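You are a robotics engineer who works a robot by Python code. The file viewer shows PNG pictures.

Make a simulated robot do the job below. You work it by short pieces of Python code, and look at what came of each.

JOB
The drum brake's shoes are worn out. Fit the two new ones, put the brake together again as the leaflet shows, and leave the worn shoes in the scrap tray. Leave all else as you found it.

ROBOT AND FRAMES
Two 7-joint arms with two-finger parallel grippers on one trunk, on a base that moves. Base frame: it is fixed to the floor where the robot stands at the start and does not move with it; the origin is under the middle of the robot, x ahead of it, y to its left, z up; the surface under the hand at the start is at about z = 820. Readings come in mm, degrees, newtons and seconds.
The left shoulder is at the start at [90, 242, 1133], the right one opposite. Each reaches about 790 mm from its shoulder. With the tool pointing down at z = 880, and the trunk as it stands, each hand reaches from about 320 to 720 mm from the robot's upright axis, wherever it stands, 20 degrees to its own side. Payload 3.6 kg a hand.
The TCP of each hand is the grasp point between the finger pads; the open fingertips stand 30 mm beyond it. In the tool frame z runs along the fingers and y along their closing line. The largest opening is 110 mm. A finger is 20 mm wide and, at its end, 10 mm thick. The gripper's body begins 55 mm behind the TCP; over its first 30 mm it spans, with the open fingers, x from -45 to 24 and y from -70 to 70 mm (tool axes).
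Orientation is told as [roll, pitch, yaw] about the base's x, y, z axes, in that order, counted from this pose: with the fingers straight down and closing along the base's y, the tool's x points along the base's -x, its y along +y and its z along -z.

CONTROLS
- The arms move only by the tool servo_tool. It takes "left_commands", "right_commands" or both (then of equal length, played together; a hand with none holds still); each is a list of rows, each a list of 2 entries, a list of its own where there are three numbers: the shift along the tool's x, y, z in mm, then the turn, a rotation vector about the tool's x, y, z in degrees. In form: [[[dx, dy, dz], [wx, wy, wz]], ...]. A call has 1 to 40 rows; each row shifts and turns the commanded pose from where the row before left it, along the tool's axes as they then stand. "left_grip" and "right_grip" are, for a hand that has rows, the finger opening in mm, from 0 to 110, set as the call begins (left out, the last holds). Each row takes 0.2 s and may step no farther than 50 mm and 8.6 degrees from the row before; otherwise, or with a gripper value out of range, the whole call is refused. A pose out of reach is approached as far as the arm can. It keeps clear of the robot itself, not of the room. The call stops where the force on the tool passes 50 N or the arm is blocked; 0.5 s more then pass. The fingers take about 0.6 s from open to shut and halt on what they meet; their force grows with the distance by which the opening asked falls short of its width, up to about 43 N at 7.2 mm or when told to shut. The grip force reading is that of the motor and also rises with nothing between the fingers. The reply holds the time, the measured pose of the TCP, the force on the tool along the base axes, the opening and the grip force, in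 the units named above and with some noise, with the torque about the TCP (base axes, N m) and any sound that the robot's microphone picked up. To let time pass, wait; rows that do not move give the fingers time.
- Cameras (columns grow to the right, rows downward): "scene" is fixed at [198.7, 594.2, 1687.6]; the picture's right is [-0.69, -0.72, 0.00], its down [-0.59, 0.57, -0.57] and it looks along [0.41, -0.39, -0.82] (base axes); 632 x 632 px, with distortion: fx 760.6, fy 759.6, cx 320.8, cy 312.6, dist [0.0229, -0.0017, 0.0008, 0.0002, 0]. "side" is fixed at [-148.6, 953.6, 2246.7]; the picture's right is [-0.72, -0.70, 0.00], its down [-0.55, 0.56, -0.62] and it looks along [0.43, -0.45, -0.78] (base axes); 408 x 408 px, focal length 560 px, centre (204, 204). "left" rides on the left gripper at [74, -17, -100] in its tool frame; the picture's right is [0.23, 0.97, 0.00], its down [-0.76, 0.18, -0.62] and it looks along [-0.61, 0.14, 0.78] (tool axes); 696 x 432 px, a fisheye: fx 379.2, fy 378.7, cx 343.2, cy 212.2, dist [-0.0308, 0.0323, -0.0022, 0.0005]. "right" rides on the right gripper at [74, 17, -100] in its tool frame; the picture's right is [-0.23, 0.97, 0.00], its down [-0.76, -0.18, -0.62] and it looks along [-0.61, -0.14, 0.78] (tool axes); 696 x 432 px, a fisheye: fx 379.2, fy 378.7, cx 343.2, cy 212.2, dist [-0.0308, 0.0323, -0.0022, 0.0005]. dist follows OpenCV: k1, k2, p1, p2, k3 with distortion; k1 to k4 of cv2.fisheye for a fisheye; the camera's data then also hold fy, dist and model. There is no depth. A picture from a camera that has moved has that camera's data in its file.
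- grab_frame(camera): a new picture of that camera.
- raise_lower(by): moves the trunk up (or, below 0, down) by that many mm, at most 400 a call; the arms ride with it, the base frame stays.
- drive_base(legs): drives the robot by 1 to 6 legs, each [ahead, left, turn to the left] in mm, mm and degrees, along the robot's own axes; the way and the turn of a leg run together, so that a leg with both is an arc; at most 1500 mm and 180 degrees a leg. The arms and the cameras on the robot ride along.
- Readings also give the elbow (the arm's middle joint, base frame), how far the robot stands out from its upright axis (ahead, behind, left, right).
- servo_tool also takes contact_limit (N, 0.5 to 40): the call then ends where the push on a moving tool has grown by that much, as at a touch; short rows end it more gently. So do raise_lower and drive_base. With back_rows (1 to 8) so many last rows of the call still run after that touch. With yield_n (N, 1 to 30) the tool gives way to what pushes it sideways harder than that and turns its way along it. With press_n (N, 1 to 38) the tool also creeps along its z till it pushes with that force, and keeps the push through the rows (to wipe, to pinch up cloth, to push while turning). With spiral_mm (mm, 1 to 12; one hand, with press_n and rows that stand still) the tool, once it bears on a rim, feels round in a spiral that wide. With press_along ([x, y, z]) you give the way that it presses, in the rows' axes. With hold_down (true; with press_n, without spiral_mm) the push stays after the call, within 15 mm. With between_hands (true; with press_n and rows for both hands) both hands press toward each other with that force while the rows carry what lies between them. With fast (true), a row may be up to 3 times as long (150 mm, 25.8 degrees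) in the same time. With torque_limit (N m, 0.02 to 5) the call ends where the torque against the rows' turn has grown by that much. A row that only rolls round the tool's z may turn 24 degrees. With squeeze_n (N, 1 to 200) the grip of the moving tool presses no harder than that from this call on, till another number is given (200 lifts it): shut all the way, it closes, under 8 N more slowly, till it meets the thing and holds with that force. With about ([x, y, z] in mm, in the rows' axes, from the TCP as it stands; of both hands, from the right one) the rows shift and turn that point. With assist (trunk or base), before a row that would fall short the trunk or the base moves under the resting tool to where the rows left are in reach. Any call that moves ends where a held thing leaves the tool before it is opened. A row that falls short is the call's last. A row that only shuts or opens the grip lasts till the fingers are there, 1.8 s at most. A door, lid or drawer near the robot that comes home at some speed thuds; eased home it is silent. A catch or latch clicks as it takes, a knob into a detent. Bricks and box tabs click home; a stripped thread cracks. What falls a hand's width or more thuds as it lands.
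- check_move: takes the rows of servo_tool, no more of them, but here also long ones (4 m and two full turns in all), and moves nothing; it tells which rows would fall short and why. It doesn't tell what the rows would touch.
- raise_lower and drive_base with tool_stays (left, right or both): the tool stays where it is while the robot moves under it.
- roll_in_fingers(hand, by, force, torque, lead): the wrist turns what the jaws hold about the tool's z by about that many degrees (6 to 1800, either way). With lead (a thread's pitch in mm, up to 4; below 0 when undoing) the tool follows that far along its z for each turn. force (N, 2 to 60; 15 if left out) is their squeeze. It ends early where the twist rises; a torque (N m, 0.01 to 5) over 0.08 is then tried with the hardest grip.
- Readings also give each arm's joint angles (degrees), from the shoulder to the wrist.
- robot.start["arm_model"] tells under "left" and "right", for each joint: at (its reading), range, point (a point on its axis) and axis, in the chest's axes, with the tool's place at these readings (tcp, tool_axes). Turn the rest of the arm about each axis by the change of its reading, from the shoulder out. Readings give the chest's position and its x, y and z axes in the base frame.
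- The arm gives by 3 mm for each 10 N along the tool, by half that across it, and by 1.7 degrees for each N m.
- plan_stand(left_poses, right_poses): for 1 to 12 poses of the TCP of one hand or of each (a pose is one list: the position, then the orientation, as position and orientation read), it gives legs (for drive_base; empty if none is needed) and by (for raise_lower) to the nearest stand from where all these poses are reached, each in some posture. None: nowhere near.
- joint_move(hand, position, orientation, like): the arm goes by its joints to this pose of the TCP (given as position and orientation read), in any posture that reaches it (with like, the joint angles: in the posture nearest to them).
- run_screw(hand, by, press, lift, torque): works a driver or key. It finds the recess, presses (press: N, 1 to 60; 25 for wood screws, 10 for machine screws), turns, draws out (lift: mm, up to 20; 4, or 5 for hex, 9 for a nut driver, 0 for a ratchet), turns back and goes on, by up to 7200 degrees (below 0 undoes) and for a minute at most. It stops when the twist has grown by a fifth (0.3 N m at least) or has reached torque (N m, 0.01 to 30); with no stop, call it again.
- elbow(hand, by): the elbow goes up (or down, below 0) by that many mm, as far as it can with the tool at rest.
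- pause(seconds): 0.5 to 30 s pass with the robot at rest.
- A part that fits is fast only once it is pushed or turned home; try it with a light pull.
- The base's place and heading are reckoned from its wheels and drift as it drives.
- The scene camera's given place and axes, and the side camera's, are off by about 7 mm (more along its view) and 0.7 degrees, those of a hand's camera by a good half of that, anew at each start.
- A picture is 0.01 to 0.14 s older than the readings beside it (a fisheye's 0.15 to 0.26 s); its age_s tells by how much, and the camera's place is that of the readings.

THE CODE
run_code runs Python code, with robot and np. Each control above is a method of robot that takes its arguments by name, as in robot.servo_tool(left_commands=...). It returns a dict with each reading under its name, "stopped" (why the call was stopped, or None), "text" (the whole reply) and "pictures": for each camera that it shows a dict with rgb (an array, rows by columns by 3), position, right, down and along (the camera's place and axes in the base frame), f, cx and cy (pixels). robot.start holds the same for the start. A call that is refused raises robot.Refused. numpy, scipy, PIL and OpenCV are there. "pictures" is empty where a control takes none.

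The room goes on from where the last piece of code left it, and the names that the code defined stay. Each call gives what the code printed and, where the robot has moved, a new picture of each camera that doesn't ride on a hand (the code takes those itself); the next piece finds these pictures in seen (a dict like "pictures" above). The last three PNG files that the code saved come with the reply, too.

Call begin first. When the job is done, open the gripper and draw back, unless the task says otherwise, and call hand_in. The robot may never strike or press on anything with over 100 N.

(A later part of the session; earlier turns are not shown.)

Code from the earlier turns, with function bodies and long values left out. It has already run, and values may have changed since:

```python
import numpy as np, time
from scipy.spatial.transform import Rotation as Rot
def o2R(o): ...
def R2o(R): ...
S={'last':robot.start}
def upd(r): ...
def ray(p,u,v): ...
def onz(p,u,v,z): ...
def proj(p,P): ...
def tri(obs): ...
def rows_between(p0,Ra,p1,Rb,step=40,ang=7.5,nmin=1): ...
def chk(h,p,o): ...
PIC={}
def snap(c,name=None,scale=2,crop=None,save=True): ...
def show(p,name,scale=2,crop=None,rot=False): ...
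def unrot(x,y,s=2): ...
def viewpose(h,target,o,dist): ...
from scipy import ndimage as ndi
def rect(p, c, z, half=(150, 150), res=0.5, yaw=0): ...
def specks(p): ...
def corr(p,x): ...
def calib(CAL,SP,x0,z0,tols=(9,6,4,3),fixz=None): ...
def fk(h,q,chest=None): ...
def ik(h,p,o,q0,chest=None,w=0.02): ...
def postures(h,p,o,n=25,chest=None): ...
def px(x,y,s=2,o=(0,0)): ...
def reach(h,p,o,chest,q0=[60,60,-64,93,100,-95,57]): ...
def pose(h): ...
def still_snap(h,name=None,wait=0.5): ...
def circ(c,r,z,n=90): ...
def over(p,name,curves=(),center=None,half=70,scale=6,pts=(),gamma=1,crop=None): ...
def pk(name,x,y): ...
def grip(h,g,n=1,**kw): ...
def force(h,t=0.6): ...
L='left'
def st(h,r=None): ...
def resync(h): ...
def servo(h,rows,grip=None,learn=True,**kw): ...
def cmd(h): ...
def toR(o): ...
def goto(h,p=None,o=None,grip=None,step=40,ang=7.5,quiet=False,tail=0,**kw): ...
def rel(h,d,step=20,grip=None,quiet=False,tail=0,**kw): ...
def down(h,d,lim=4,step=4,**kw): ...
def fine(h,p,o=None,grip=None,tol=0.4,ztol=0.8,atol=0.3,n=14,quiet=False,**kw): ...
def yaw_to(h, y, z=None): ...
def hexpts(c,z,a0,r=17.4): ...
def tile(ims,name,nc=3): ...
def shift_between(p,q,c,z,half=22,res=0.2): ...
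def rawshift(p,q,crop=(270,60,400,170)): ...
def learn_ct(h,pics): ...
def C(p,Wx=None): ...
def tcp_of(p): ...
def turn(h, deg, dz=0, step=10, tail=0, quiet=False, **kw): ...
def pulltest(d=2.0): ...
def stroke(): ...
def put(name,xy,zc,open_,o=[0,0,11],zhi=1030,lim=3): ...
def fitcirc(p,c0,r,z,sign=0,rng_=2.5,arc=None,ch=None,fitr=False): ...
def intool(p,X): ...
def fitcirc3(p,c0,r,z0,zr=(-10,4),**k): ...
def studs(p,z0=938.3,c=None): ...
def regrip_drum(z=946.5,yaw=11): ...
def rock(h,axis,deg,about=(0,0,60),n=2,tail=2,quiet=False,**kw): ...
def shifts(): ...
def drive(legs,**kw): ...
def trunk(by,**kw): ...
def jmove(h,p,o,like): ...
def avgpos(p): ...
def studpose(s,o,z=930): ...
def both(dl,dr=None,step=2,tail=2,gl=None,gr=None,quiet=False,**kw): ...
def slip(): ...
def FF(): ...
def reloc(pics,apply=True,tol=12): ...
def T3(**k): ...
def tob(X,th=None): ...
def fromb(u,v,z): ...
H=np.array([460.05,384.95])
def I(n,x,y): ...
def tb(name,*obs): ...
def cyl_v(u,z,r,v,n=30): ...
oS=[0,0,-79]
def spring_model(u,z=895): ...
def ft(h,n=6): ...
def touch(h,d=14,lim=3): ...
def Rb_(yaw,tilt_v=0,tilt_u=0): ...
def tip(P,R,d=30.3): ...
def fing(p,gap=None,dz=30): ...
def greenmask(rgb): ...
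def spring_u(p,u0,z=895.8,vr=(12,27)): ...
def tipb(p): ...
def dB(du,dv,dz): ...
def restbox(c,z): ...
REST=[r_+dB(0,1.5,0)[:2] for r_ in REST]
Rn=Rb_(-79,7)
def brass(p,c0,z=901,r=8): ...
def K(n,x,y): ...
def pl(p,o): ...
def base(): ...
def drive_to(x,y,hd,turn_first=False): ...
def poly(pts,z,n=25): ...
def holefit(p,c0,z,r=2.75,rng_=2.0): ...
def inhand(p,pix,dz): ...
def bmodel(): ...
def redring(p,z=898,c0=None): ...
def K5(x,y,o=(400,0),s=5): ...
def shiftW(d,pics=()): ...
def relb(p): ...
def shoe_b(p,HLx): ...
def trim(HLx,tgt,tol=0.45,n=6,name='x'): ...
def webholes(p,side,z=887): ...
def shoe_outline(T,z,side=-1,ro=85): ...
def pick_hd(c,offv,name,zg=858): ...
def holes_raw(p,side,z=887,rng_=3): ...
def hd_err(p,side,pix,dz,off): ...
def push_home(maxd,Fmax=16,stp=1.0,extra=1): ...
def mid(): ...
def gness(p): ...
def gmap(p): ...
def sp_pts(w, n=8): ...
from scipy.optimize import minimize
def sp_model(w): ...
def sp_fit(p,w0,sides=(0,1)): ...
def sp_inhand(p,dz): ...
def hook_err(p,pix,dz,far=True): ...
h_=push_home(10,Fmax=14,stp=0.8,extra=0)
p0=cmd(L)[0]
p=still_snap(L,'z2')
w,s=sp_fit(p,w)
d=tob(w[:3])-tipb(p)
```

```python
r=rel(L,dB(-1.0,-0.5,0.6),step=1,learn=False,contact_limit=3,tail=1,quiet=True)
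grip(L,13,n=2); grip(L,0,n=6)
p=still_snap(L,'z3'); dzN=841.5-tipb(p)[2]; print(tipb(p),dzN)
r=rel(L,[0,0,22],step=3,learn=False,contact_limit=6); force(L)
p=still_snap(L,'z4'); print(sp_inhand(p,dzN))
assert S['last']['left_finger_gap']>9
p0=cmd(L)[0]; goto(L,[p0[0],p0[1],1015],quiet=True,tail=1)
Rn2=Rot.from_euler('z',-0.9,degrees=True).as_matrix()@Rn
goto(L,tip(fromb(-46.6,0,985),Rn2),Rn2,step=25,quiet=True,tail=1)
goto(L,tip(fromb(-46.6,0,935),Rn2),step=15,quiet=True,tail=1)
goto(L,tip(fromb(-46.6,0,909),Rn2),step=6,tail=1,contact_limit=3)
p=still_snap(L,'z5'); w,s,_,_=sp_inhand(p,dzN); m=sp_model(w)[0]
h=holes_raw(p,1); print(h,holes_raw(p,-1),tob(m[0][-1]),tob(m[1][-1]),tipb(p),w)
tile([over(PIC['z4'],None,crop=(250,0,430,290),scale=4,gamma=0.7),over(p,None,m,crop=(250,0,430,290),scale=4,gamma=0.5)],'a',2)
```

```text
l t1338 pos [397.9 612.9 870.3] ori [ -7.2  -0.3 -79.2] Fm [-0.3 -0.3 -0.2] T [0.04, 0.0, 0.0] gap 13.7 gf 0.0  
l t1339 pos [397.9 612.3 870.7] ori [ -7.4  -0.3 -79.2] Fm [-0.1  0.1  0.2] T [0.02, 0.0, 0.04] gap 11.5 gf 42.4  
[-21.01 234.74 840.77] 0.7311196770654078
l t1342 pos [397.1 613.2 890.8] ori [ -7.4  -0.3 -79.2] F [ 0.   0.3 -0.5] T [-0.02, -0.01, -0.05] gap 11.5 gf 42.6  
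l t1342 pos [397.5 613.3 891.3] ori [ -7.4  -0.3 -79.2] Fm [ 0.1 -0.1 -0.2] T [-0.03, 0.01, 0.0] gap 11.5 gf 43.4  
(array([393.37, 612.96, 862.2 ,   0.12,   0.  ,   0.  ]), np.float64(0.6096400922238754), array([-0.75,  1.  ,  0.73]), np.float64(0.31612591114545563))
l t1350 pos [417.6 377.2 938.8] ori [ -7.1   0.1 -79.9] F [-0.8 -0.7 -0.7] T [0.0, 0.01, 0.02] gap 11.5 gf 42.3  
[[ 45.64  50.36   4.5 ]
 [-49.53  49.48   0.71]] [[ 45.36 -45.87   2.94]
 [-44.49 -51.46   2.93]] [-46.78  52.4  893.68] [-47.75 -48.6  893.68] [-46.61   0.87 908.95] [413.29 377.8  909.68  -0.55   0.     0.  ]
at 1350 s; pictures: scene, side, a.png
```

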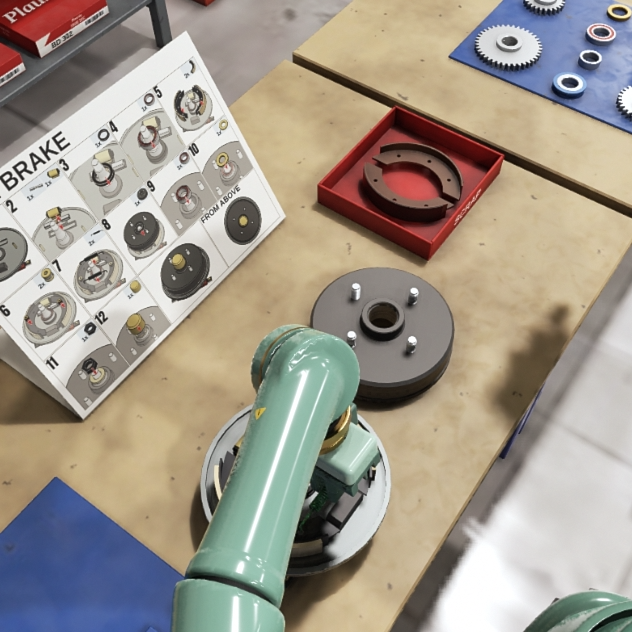

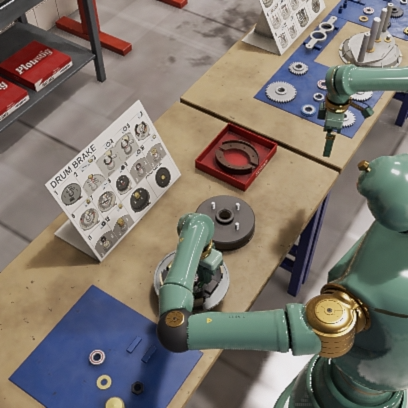

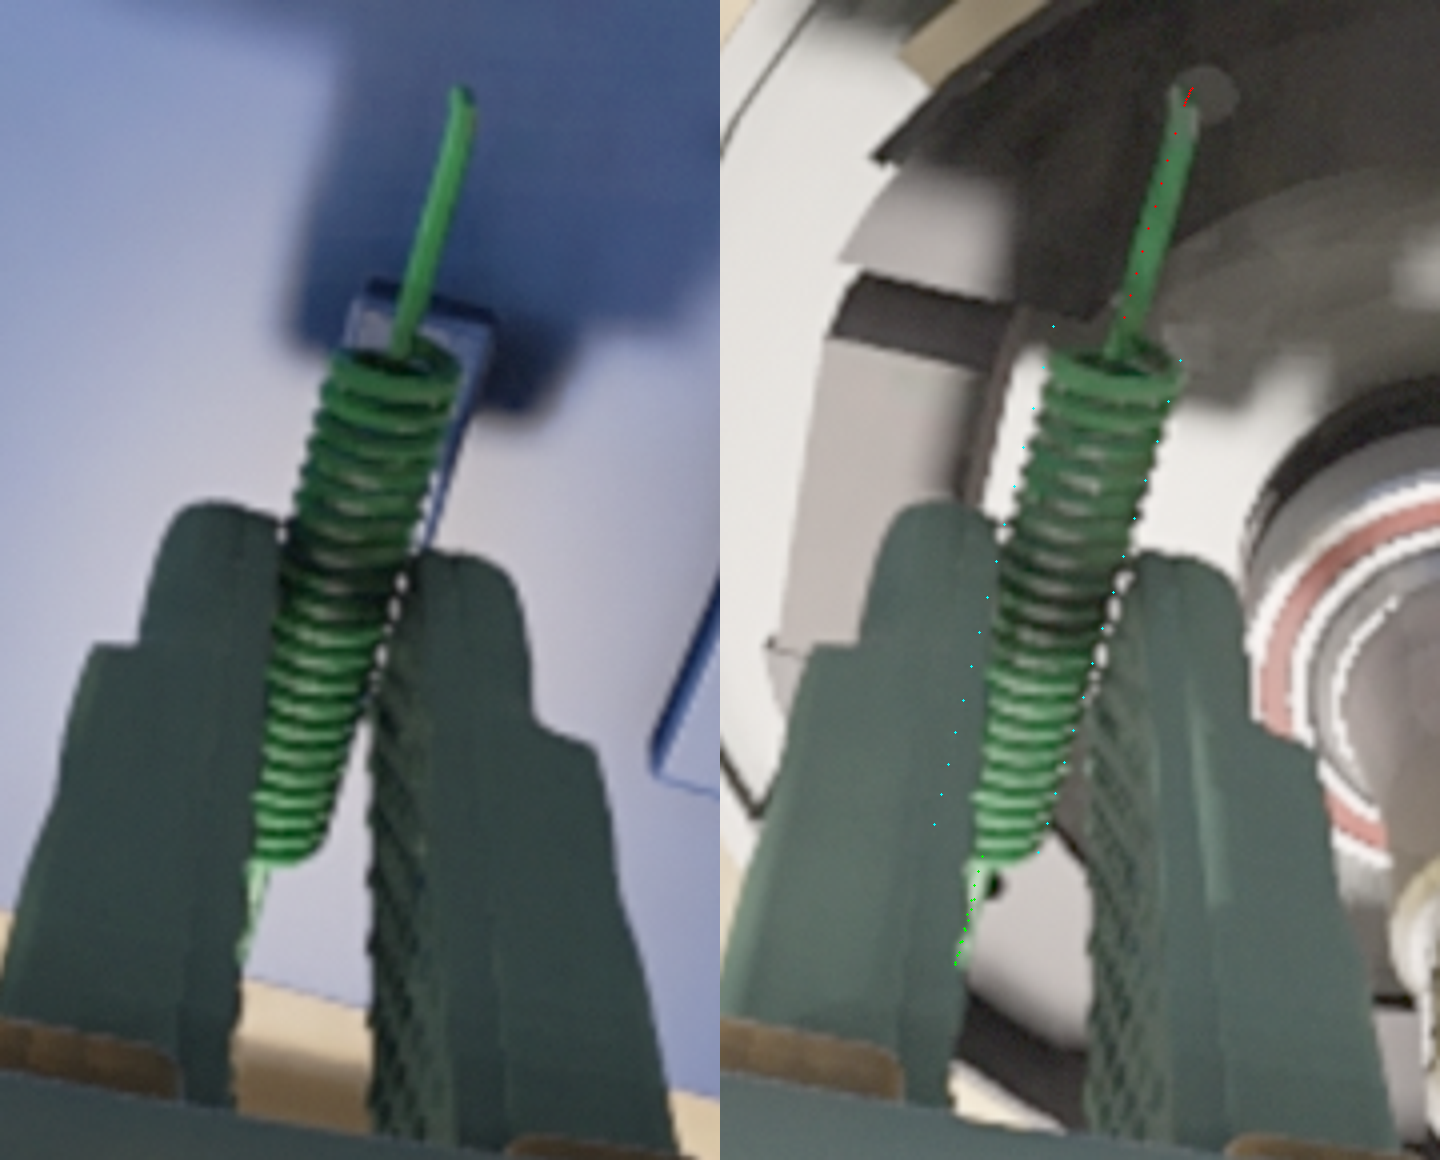

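```python
q=C(p); K4=lambda x,y:((x+.5)/4-.5+250,(y+.5)/4-.5)
hl_=tob(onz(q,*K4(487,93),887)); hr_=tob(onz(q,*K4(262,885),887)); pixN=K4(459,93); k=tob(onz(q,*pixN,tipb(p)[2]+dzN-16)); print(hl_,hr_,k,np.degrees(np.arctan2(hr_[0]-hl_[0],hl_[1]-hr_[1])))
e=hl_[:2]-k[:2]
rel(L,dB(*(0.85*e),-4),step=2,learn=False,quiet=True,tail=1,contact_limit=3)
p=still_snap(L,'z6'); q=C(p)
c,sc=fitcirc(p,fromb(*hl_[:2],0)[:2],3.0,887,sign=-1,rng_=2,arc=np.arange(-70,130,5)); print(tob([*c,887]),sc,tob(onz(q,*pixN,tipb(p)[2]+dzN-16)))
over(p,'a',[circ(c,3,887,20)],crop=(250,0,430,290),scale=4,gamma=0.5)
```

```text
[-45.41  51.37 887.  ] [-47.45 -51.54 887.  ] [-47.85  51.6  893.68] -1.1363995739988326
[-45.16  49.09 887.  ] 2.725195264365992 [-44.96  52.84 890.23]
at 1352 s; pictures: scene, side, a.png
```

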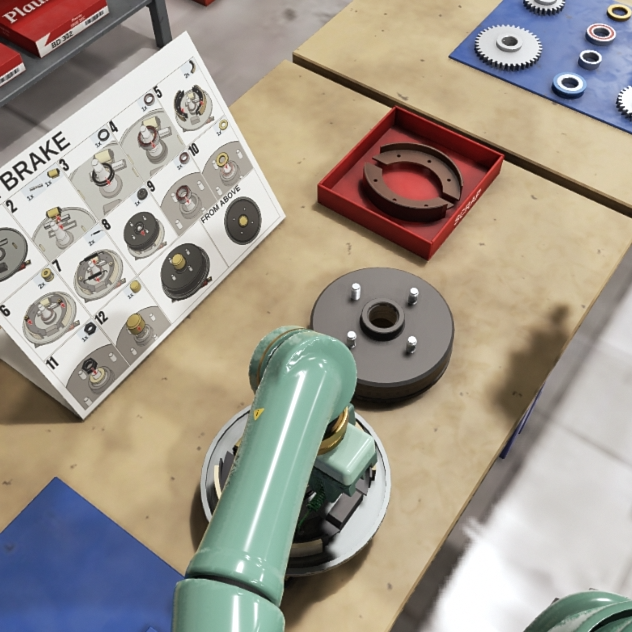

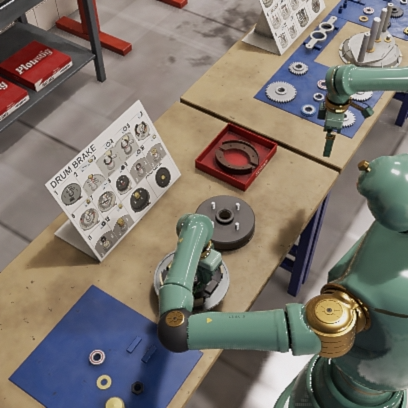

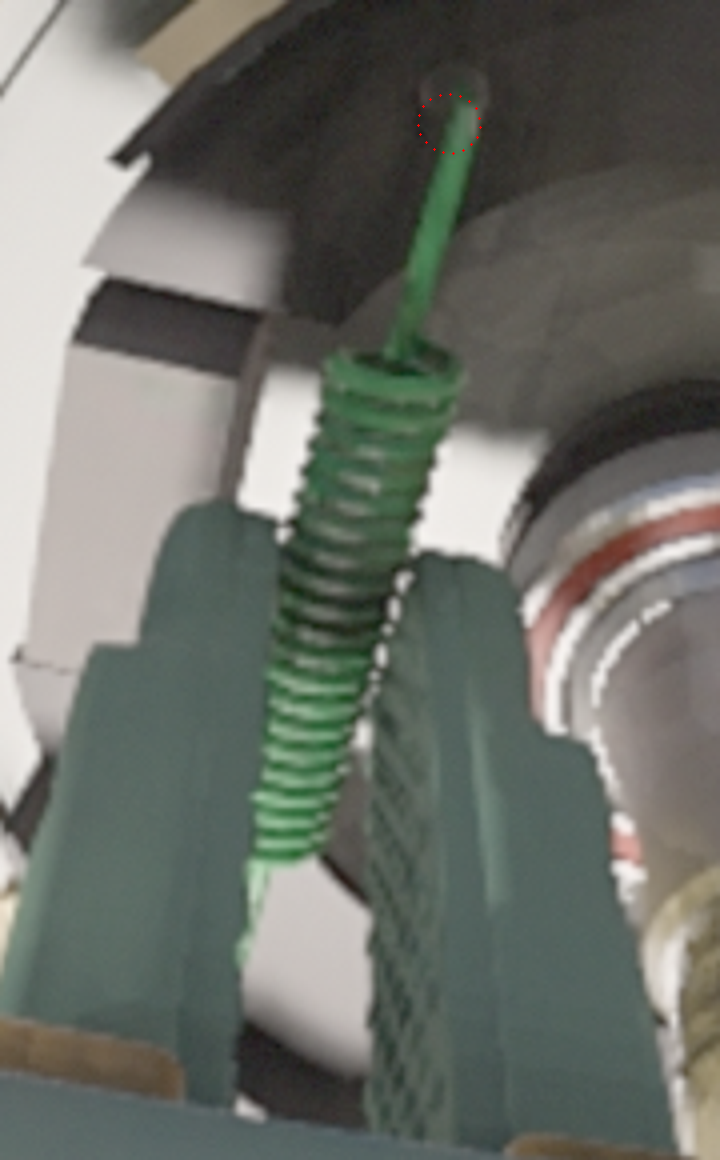

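```python
rel(L,dB(-0.3,-0.5,0),learn=False,quiet=True)
r=down(L,6.5,2.5,1.5,learn=False); force(L)
p=still_snap(L,'z7'); print(tipb(p))
h_=None
if not r['stopped']:
    h_=push_home(10,Fmax=12,stp=0.8,extra=0)
p=still_snap(L,'z8'); print(h_,tipb(p))
tile([over(PIC[n],None,crop=(250,0,430,290),scale=3,gamma=0.55) for n in ('z7','z8','sp8')],'a',3)
```

```text
l t1354 pos [419.4 378.4 926.4] ori [ -7.2   0.  -79.9] F [ 0.8  0.6 -1.4] T [-0.01, -0.01, -0.02] gap 11.5 gf 43.0  
l t1354 pos [419.4 378.1 926.9] ori [ -7.1   0.1 -79.9] Fm [-0.1 -0.1 -0.1] T [0.0, 0.03, -0.01] gap 11.5 gf 42.8  
[-44.65   0.25 897.9 ]
l t1355 pos [420.1 376.8 925.8] ori [ -7.1   0.1 -79.9] Fm [-0.1  0.2 -0.4] T [-0.01, 0.03, -0.05] gap 11.5 gf 43.1  
l t1356 pos [418.8 376.3 926.5] ori [ -7.1   0.1 -79.9] Fm [-0.3 -0.1  0. ] T [0.03, 0.0, 0.02] gap 11.5 gf 42.6  
l t1357 pos [420.1 377.7 925.3] ori [ -7.1   0.1 -79.9] Fm [-0.1  0.3  0.1] T [-0.01, 0.02, -0.01] gap 11.5 gf 43.2  
l t1357 pos [420.1 377.8 924.5] ori [ -7.1   0.1 -79.9] Fm [-0.1 -0.1  0.2] T [-0.01, 0.01, 0.01] gap 11.5 gf 43.6  
l t1358 pos [419.  378.  923.3] ori [ -7.1   0.1 -79.9] Fm [-0.1  0.3 -0.6] T [-0.02, -0.01, -0.03] gap 11.5 gf 43.0  
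l t1359 pos [419.3 378.1 923.1] ori [ -7.2   0.1 -79.9] Fm [-0.3  0.3  0.9] T [-0.01, 0.06, 0.03] gap 11.5 gf 42.9  
l t1360 pos [419.3 378.2 923. ] ori [ -7.3   0.  -79.9] Fm [-0.1 -0.5  3.3] T [-0.03, 0.04, 0.0] gap 11.5 gf 43.3  
l t1360 pos [419.4 378.2 923. ] ori [ -7.4   0.1 -80. ] Fm [-0.7  0.5  3.9] T [-0.03, 0.06, -0.04] gap 11.5 gf 42.9  
l t1361 pos [419.4 378.2 923. ] ori [ -7.4   0.1 -80. ] Fm [-1.6  1.5  5.8] T [-0.04, 0.15, 0.02] gap 11.5 gf 43.2  
l t1362 pos [419.4 378.2 922.9] ori [ -7.5   0.  -80. ] Fm [-1.8  1.7  8.3] T [-0.04, 0.23, -0.06] gap 11.5 gf 43.3  
l t1362 pos [419.4 378.2 922.9] ori [ -7.4   0.1 -80. ] Fm [-1.9  1.6  8.4] T [-0.05, 0.2, -0.04] gap 11.5 gf 43.1  
l t1363 pos [419.4 378.2 922.9] ori [ -7.4   0.1 -80. ] Fm [-0.1  3.6 10.8] T [-0.06, 0.22, -0.08] gap 11.5 gf 42.5  
False [-45.23   1.51 893.26]
at 1364 s; pictures: scene, side, a.png
```

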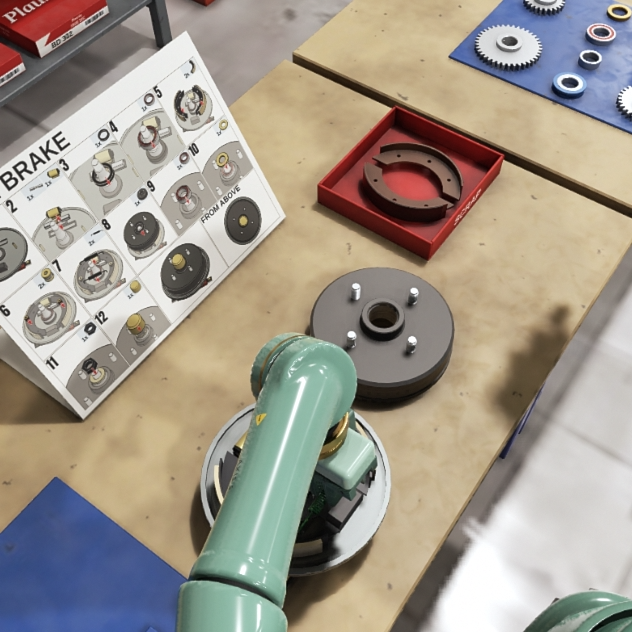

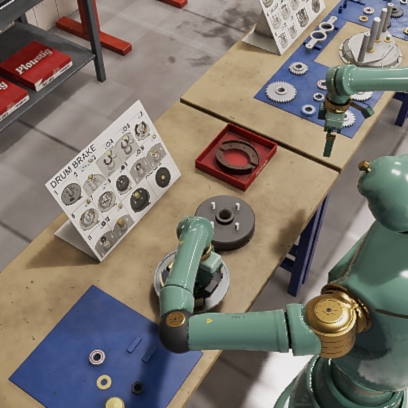

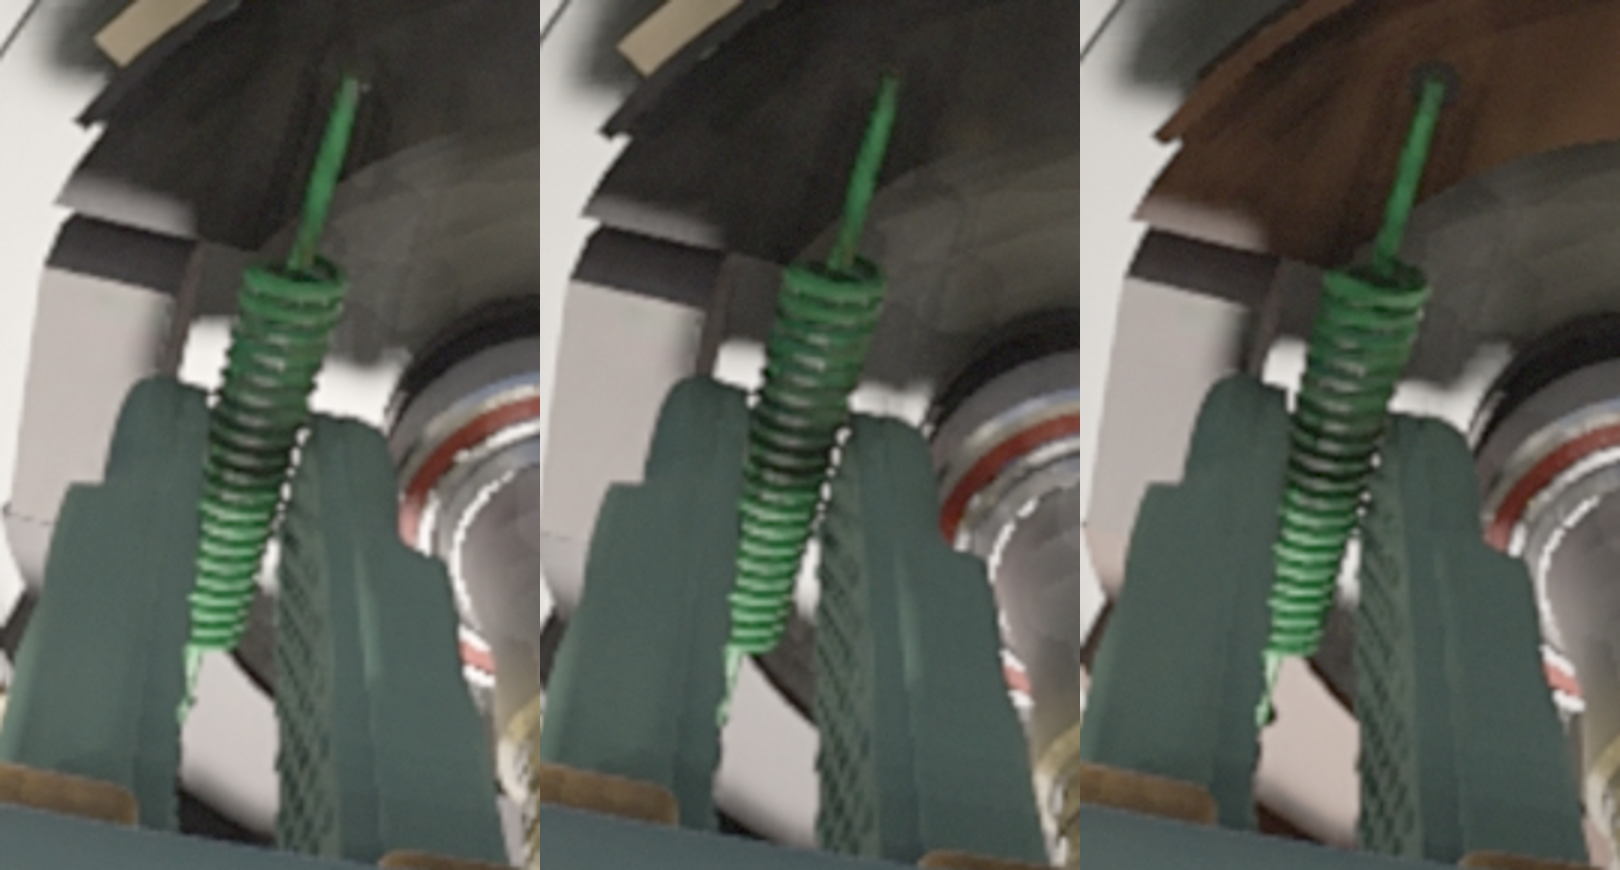

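```python
rel(L,[0,0,4.0],step=1,learn=False,tail=2)
r=grip(L,15.5,n=3); resync(L); r=rel(L,[0,0,20],step=3,contact_limit=4); p=still_snap(L,'z9')
w,s=sp_fit(p,np.r_[fromb(-46,0,895.8),-1,0,0]); print(tob(w[:3]),w,s)
over(p,'a',sp_model(w)[0],crop=(250,0,430,290),scale=4,gamma=0.55)
```

```text
l t1365 pos [419.3 378.1 923.1] ori [ -7.3   0.1 -80.1] Fm [-0.4  2.2  3.8] T [0.03, 0.07, -0.07] gap 11.5 gf 43.6  
l t1366 pos [419.4 377.9 923.2] ori [ -7.4   0.1 -80.1] Fm [-2.4  0.3  1.2] T [-0.03, 0.03, 0.01] gap 15.4 gf 0.1  
l t1368 pos [420.3 376.3 941.8] ori [ -7.2   0.1 -80. ] F [ 0.5 -0.1  0.3] T [-0.04, -0.01, 0.02] gap 15.3 gf 0.0  
[-44.46   1.5  895.8 ] [416.12 377.94 895.8   -0.59   0.     0.  ] 0.6378658009605533
at 1369 s; pictures: scene, side, a.png
```

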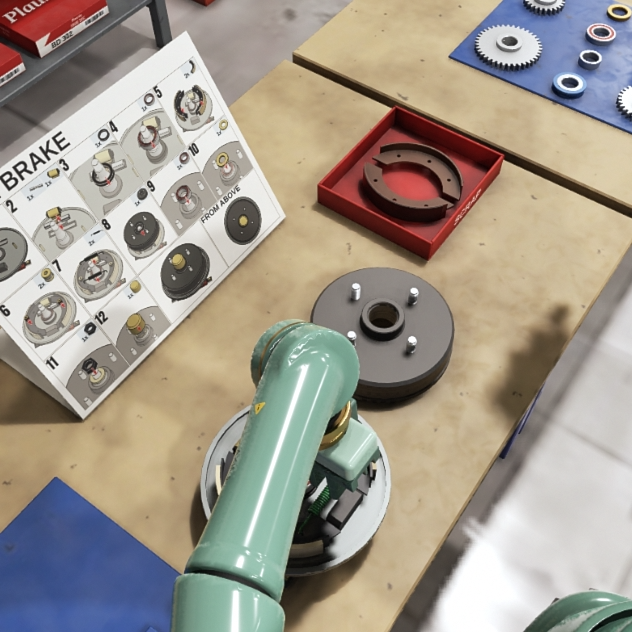

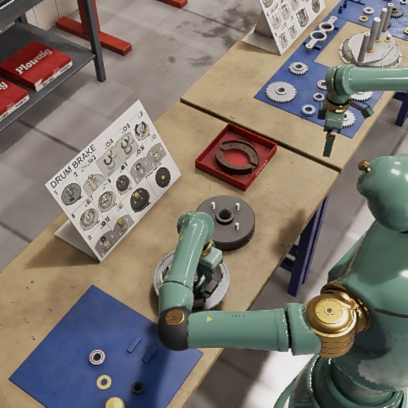

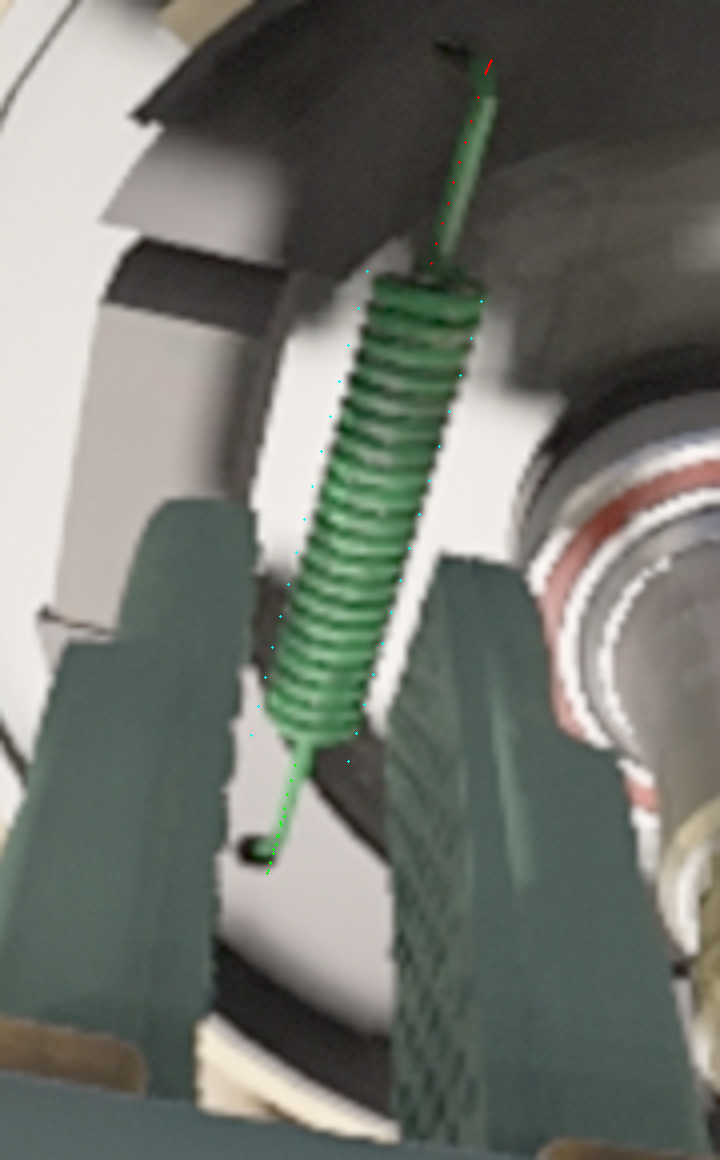

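```python
p0=cmd(L)[0]; goto(L,[p0[0],p0[1],1010],quiet=True,tail=1)
goto(L,fromb(-30,25,1000),oS,grip=100,quiet=True,tail=1); pa=still_snap(L,'z10')
goto(L,fromb(-75,0,1000),[0,0,11],quiet=True,tail=1)
goto(L,fromb(-85,0,965),[0,0,11],step=15,quiet=True,tail=1); pb=still_snap(L,'z11')
w0=np.r_[fromb(-46.4,0,895.8),-1,0,0]
over(pa,'a',sp_model(w0)[0],center=fromb(-46,0,890),half=110,scale=5,gamma=0.55)
over(pb,'b',sp_model(w0)[0],center=fromb(-46,0,890),half=95,scale=6,gamma=0.55)
print(relb(pa),relb(pb))
```

```text
(array([ -26.16,   23.16, 1001.06]), array([-0.62,  0.15,  0.  ]), 59) (array([-83.2 ,   2.16, 963.83]), array([-2.57, -0.95,  0.  ]), 71)
at 1376 s; pictures: scene, side, a.png, b.png
```

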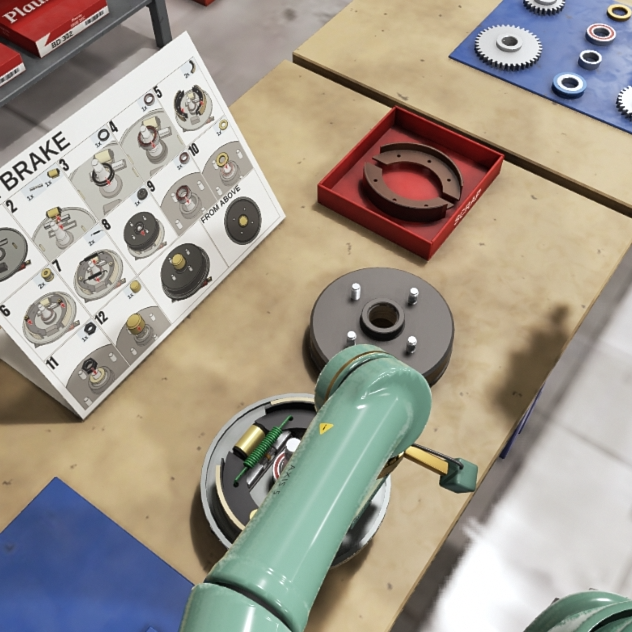

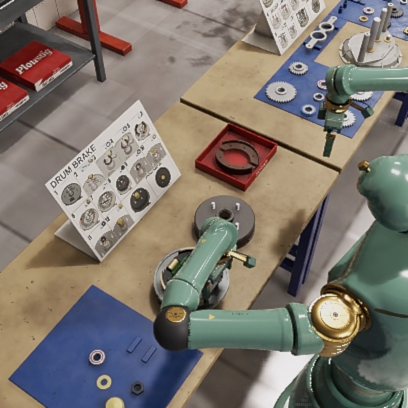

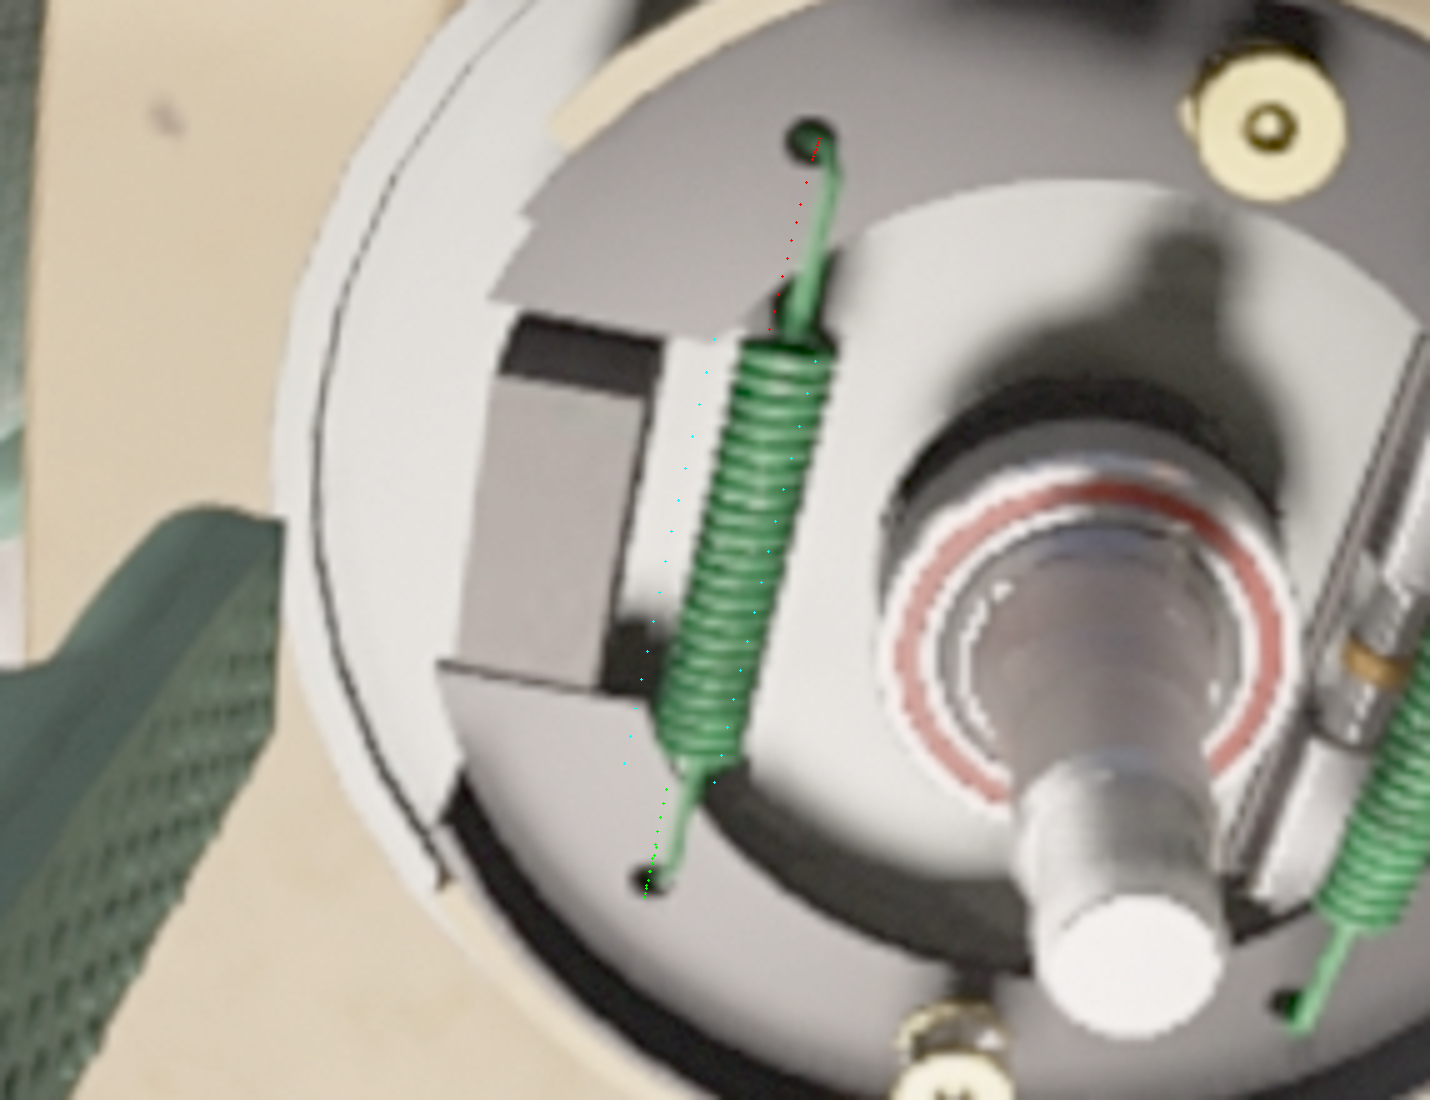

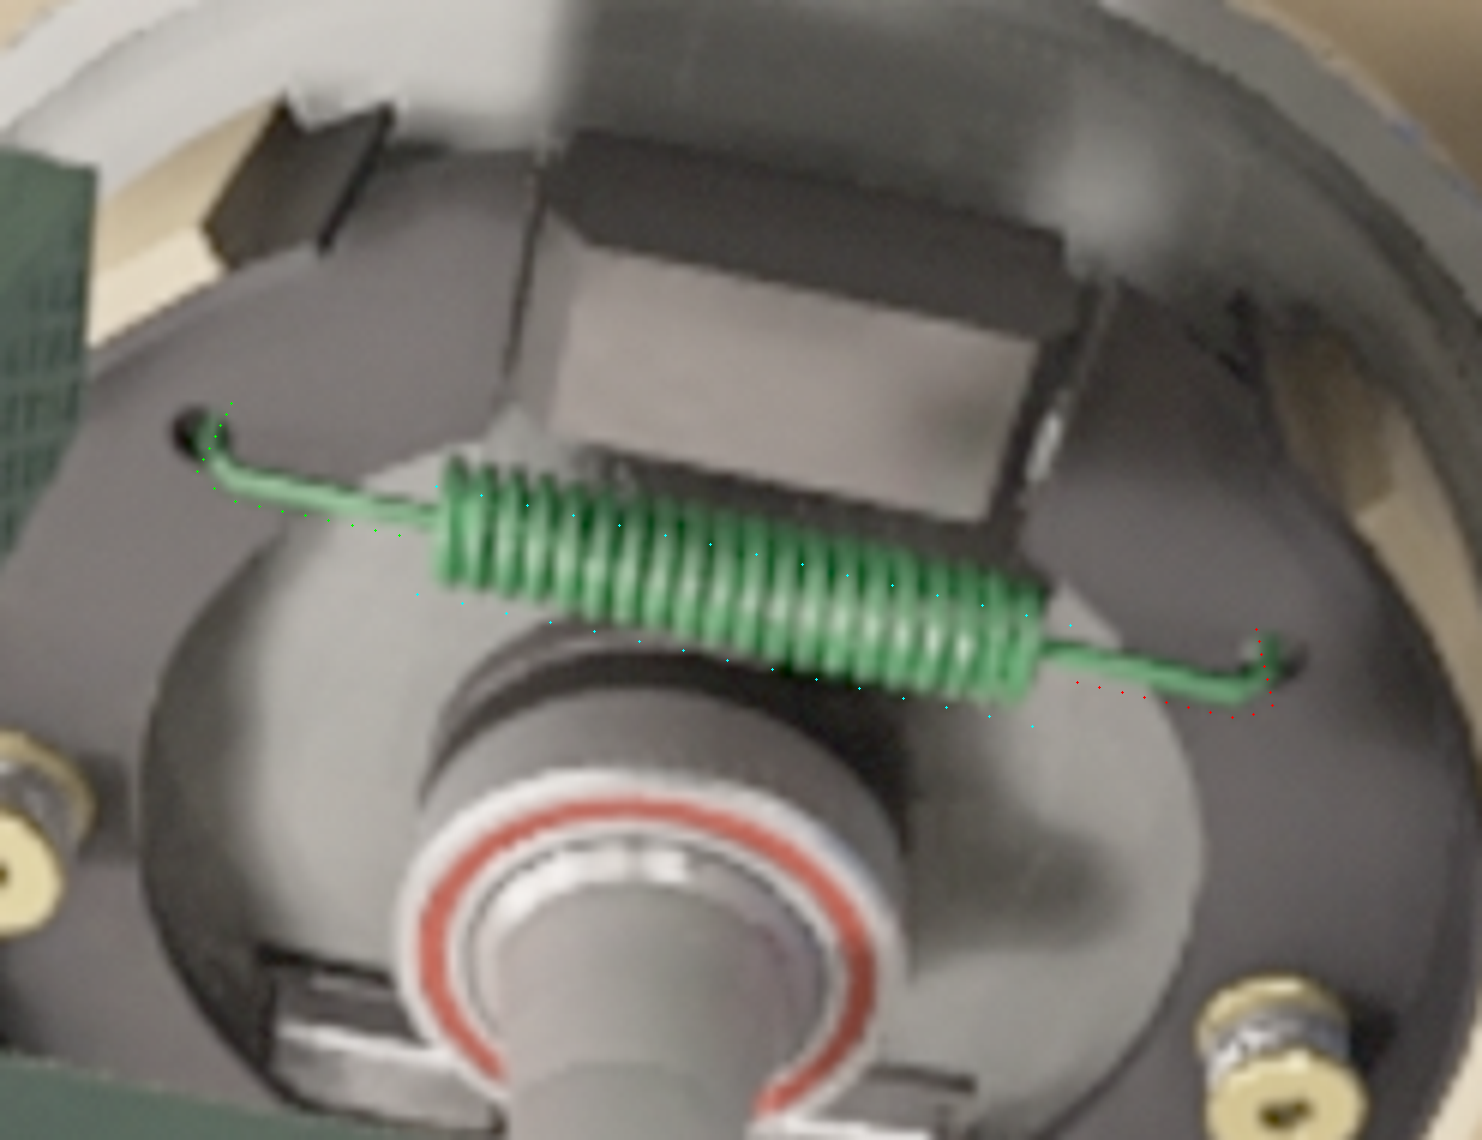

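```python
for n,u0,dz in [('sp0',-46,None),('sp1',-46,None),('sp7',-46,None),('sp8',-46,None),('z7',-46,0.73),('z8',-46,0.73),('sp2',45,None),('sp3',45,None),('y10',45,1.2),('y11',45,None)]:
    p=PIC[n]; x,m,e=redring(p); d=tob([*x[:2],0]); z=895.8 if dz is None else tipb(p)[2]+dz
    w,s=sp_fit(p,np.r_[fromb(u0,0,z),0,0,0]); print(n,'ring',d[:2],x[2].round(2),m,'spring rel',tob(w[:3])-d,'yaw',w[3].round(2),round(s,2),'tip rel',tipb(p)-d)
# fit the fallen spring in two views
def sp_fit3(ps,w0):
    gs=[];qs=[]
    for p in ps:
        q=dict(C(p)); x,m,e=redring(p); q['position']=q['position']-np.r_[x[:2]-H,0]; qs.append(q)
        a=q['rgb'].astype(float); gs.append(ndi.gaussian_filter(np.clip((a[...,1]-(a[...,0]+a[...,2])/2)/(a.sum(2)/3+10),0,0.45),0.8))
    def f(w):
        m,R=sp_model(w); P=np.vstack(m[:2]); P=P[(P[:,2]>885.5)]; c=0
        for q,g in zip(qs,gs):
            uv=proj(q,P); c-=ndi.map_coordinates(g,[uv[:,1],uv[:,0]],order=1,mode='nearest').mean()
        return c
    s=minimize(f,w0,method='Nelder-Mead',options=dict(xatol=0.02,fatol=1e-5,maxiter=3000,initial_simplex=np.vstack([w0,w0+np.diag([1,1,1,.5,.5,8])])))
    return s.x,-s.fun,qs
for r0 in (20,35):
    w,s,qs=sp_fit3([pa,pb],np.r_[fromb(-42.5,0,890),-1,0,r0]); print(tob(w[:3]),w[3:],s)
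tile([over(p,None,[c+np.r_[redring(p)[0][:2]-H,0] for c in sp_model(w)[0][:2]],center=fromb(-45,s_*47,889),half=18,scale=12,gamma=0.55) for p in (pa,pb) for s_ in (1,-1)],'a',2)
```

```text
sp0 ring [-1.51  1.55] 21.45 53 spring rel [-45.62  -0.84 895.8 ] yaw -0.87 0.59 tip rel [-44.78  -2.02 914.37]
sp1 ring [0.71 1.06] 21.68 50 spring rel [-45.93  -0.84 895.8 ] yaw -0.61 0.62 tip rel [-45.19  -0.66 896.07]
sp7 ring [-0.53  0.28] 21.7 57 spring rel [-45.25  -0.43 895.8 ] yaw 0.24 0.59 tip rel [-46.33  -1.94 893.98]
sp8 ring [-0.65  1.  ] 21.7 56 spring rel [-45.66  -0.14 895.8 ] yaw -0.54 0.62 tip rel [-45.37  -0.11 893.73]
z7 ring [-0.93  0.76] 21.7 57 spring rel [-44.67  -0.26 898.63] yaw -0.62 0.58 tip rel [-43.72  -0.51 897.9 ]
z8 ring [-1.88  1.53] 21.65 53 spring rel [-44.13  -0.22 893.99] yaw -1.08 0.61 tip rel [-43.35  -0.02 893.26]
sp2 ring [-0.13  1.03] 21.71 42 spring rel [ 44.83  -0.04 895.8 ] yaw -0.88 0.67 tip rel [ 46.11  -1.42 912.72]
sp3 ring [0.13 0.73] 21.61 50 spring rel [ 44.79  -0.45 895.8 ] yaw -0.88 0.76 tip rel [ 45.82  -1.37 895.01]
y10 ring [-0.54  0.81] 21.45 50 spring rel [ 45.04  -0.76 894.79] yaw -1.32 0.67 tip rel [ 45.35  -2.33 893.59]
y11 ring [-1.33  0.1 ] 21.63 50 spring rel [ 45.31  -0.3  895.8 ] yaw -1.76 0.75 tip rel [ 44.04  -0.74 916.36]
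[-42.86   0.92 890.12] [-1.02 -0.25 30.42] 0.7667980708376583
[-42.87   0.87 890.26] [-0.84  0.04 32.12] 0.7687747260447015
at 1376 s; pictures: a.png
```

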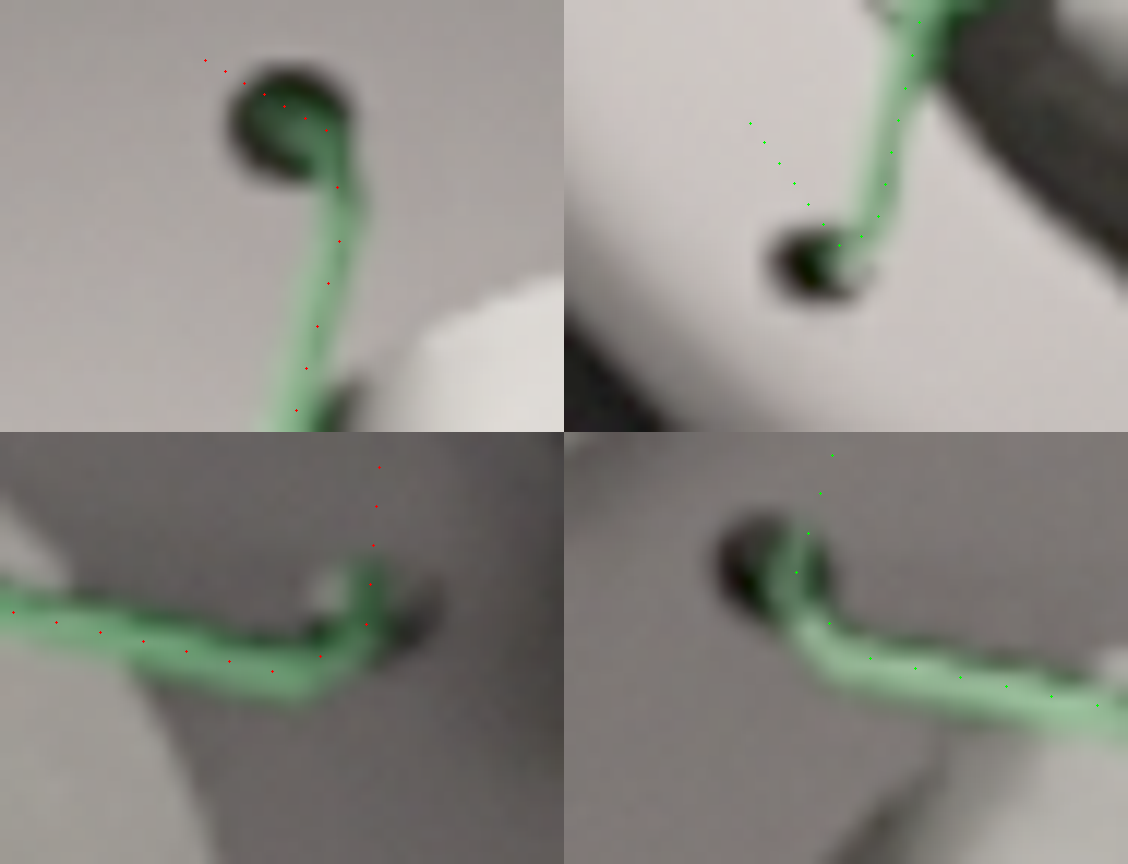

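```python
wS=w.copy()
Re=Rb_(10,8); print(Re[:,2])
goto(L,fromb(-60,0,1000),[0,0,10],grip=68,step=15,quiet=True,tail=1)
goto(L,tip(fromb(-44.5,0,950),Re),Re,step=10,quiet=True,tail=1)
goto(L,tip(fromb(-44.5,0,910),Re),step=6,tail=1,contact_limit=3)
p=still_snap(L,'e0'); x,m,e=redring(p); d=tob([*x[:2],0]); print(d,m,tipb(p)-d)
sh=np.r_[x[:2]-H,0]
over(p,'a',[c+sh for c in sp_model(wS)[0][:2]]+[np.array([fromb(-42.9+du,s*28.5,890.2)+sh for s in(1,-1) for du in np.arange(-6,6.1,1)])],crop=(150,20,560,300),scale=3,gamma=0.6)
```

```text
[-0.14 -0.03 -0.99]
l t1380 pos [420.8 378.7 938.3] ori [-0.1  8.2 10.2] F [ 0.6 -0.   0.5] T [0.0, -0.02, -0.02] gap 68.1 gf 0.0  
[-1.02 -0.96  0.  ] 72 [-42.91   1.93 908.83]
at 1380 s; pictures: scene, side, a.png
```

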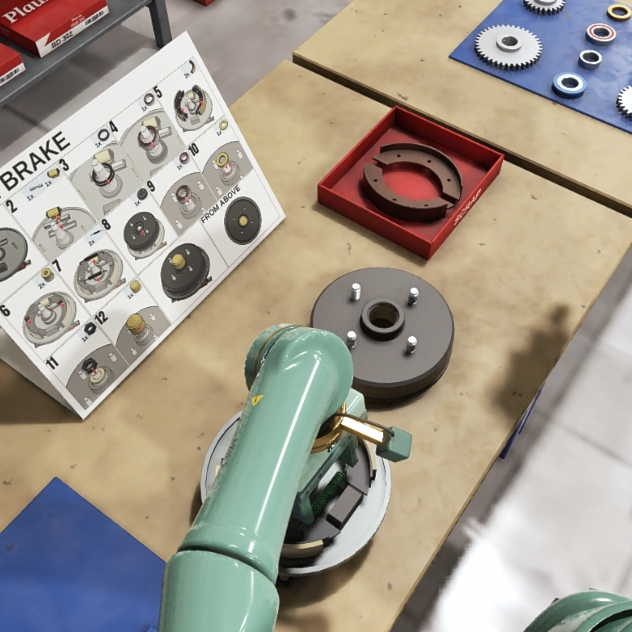

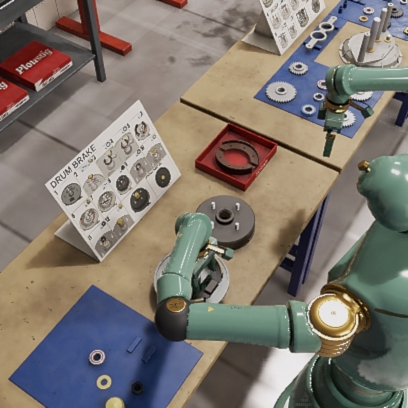

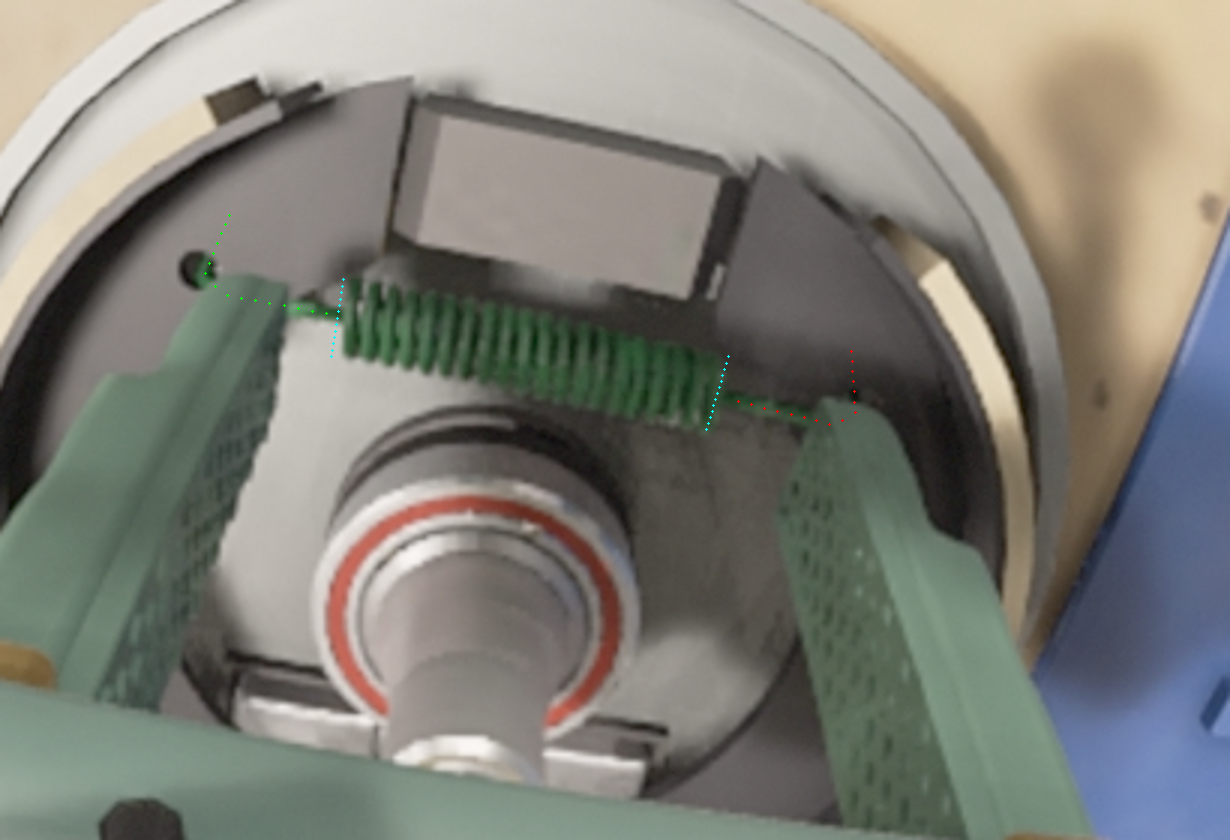

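```python
rel(L,dB(0,-1.0,-10),step=3,learn=False,quiet=True,contact_limit=3)
r=down(L,10,2,1,learn=False); force(L)
p=still_snap(L,'e1'); x,m,e=redring(p); d=tob([*x[:2],0]); print(d,x[2],m,tipb(p)-d)
sh=np.r_[x[:2]-H,0]
over(p,'a',[c+sh for c in sp_model(wS)[0][:2]]+[np.array([fromb(-42.9+du,s*28.5,890.2)+sh for s in(1,-1) for du in np.arange(-6,6.1,1)])],crop=(150,20,560,300),scale=3,gamma=0.6)
```

```text
l t1384 pos [420.5 377.8 921.1] ori [-0.   8.2 10.2] F [-0.6 -0.1  1.7] T [0.02, 0.01, 0.0] gap 68.1 gf 0.0 STOP: stopped in row 10 (left hand): the force on the tool changed by as much as was asked; the  
l t1385 pos [420.5 377.8 921.1] ori [-0.   8.2 10.2] Fm [-0.7 -0.1  1.6] T [0.03, 0.02, -0.01] gap 68.1 gf 0.0  
[-1.89 -0.15  0.  ] 21.59519186831464 67 [-42.23   1.19 891.29]
at 1385 s; pictures: scene, side, a.png
```

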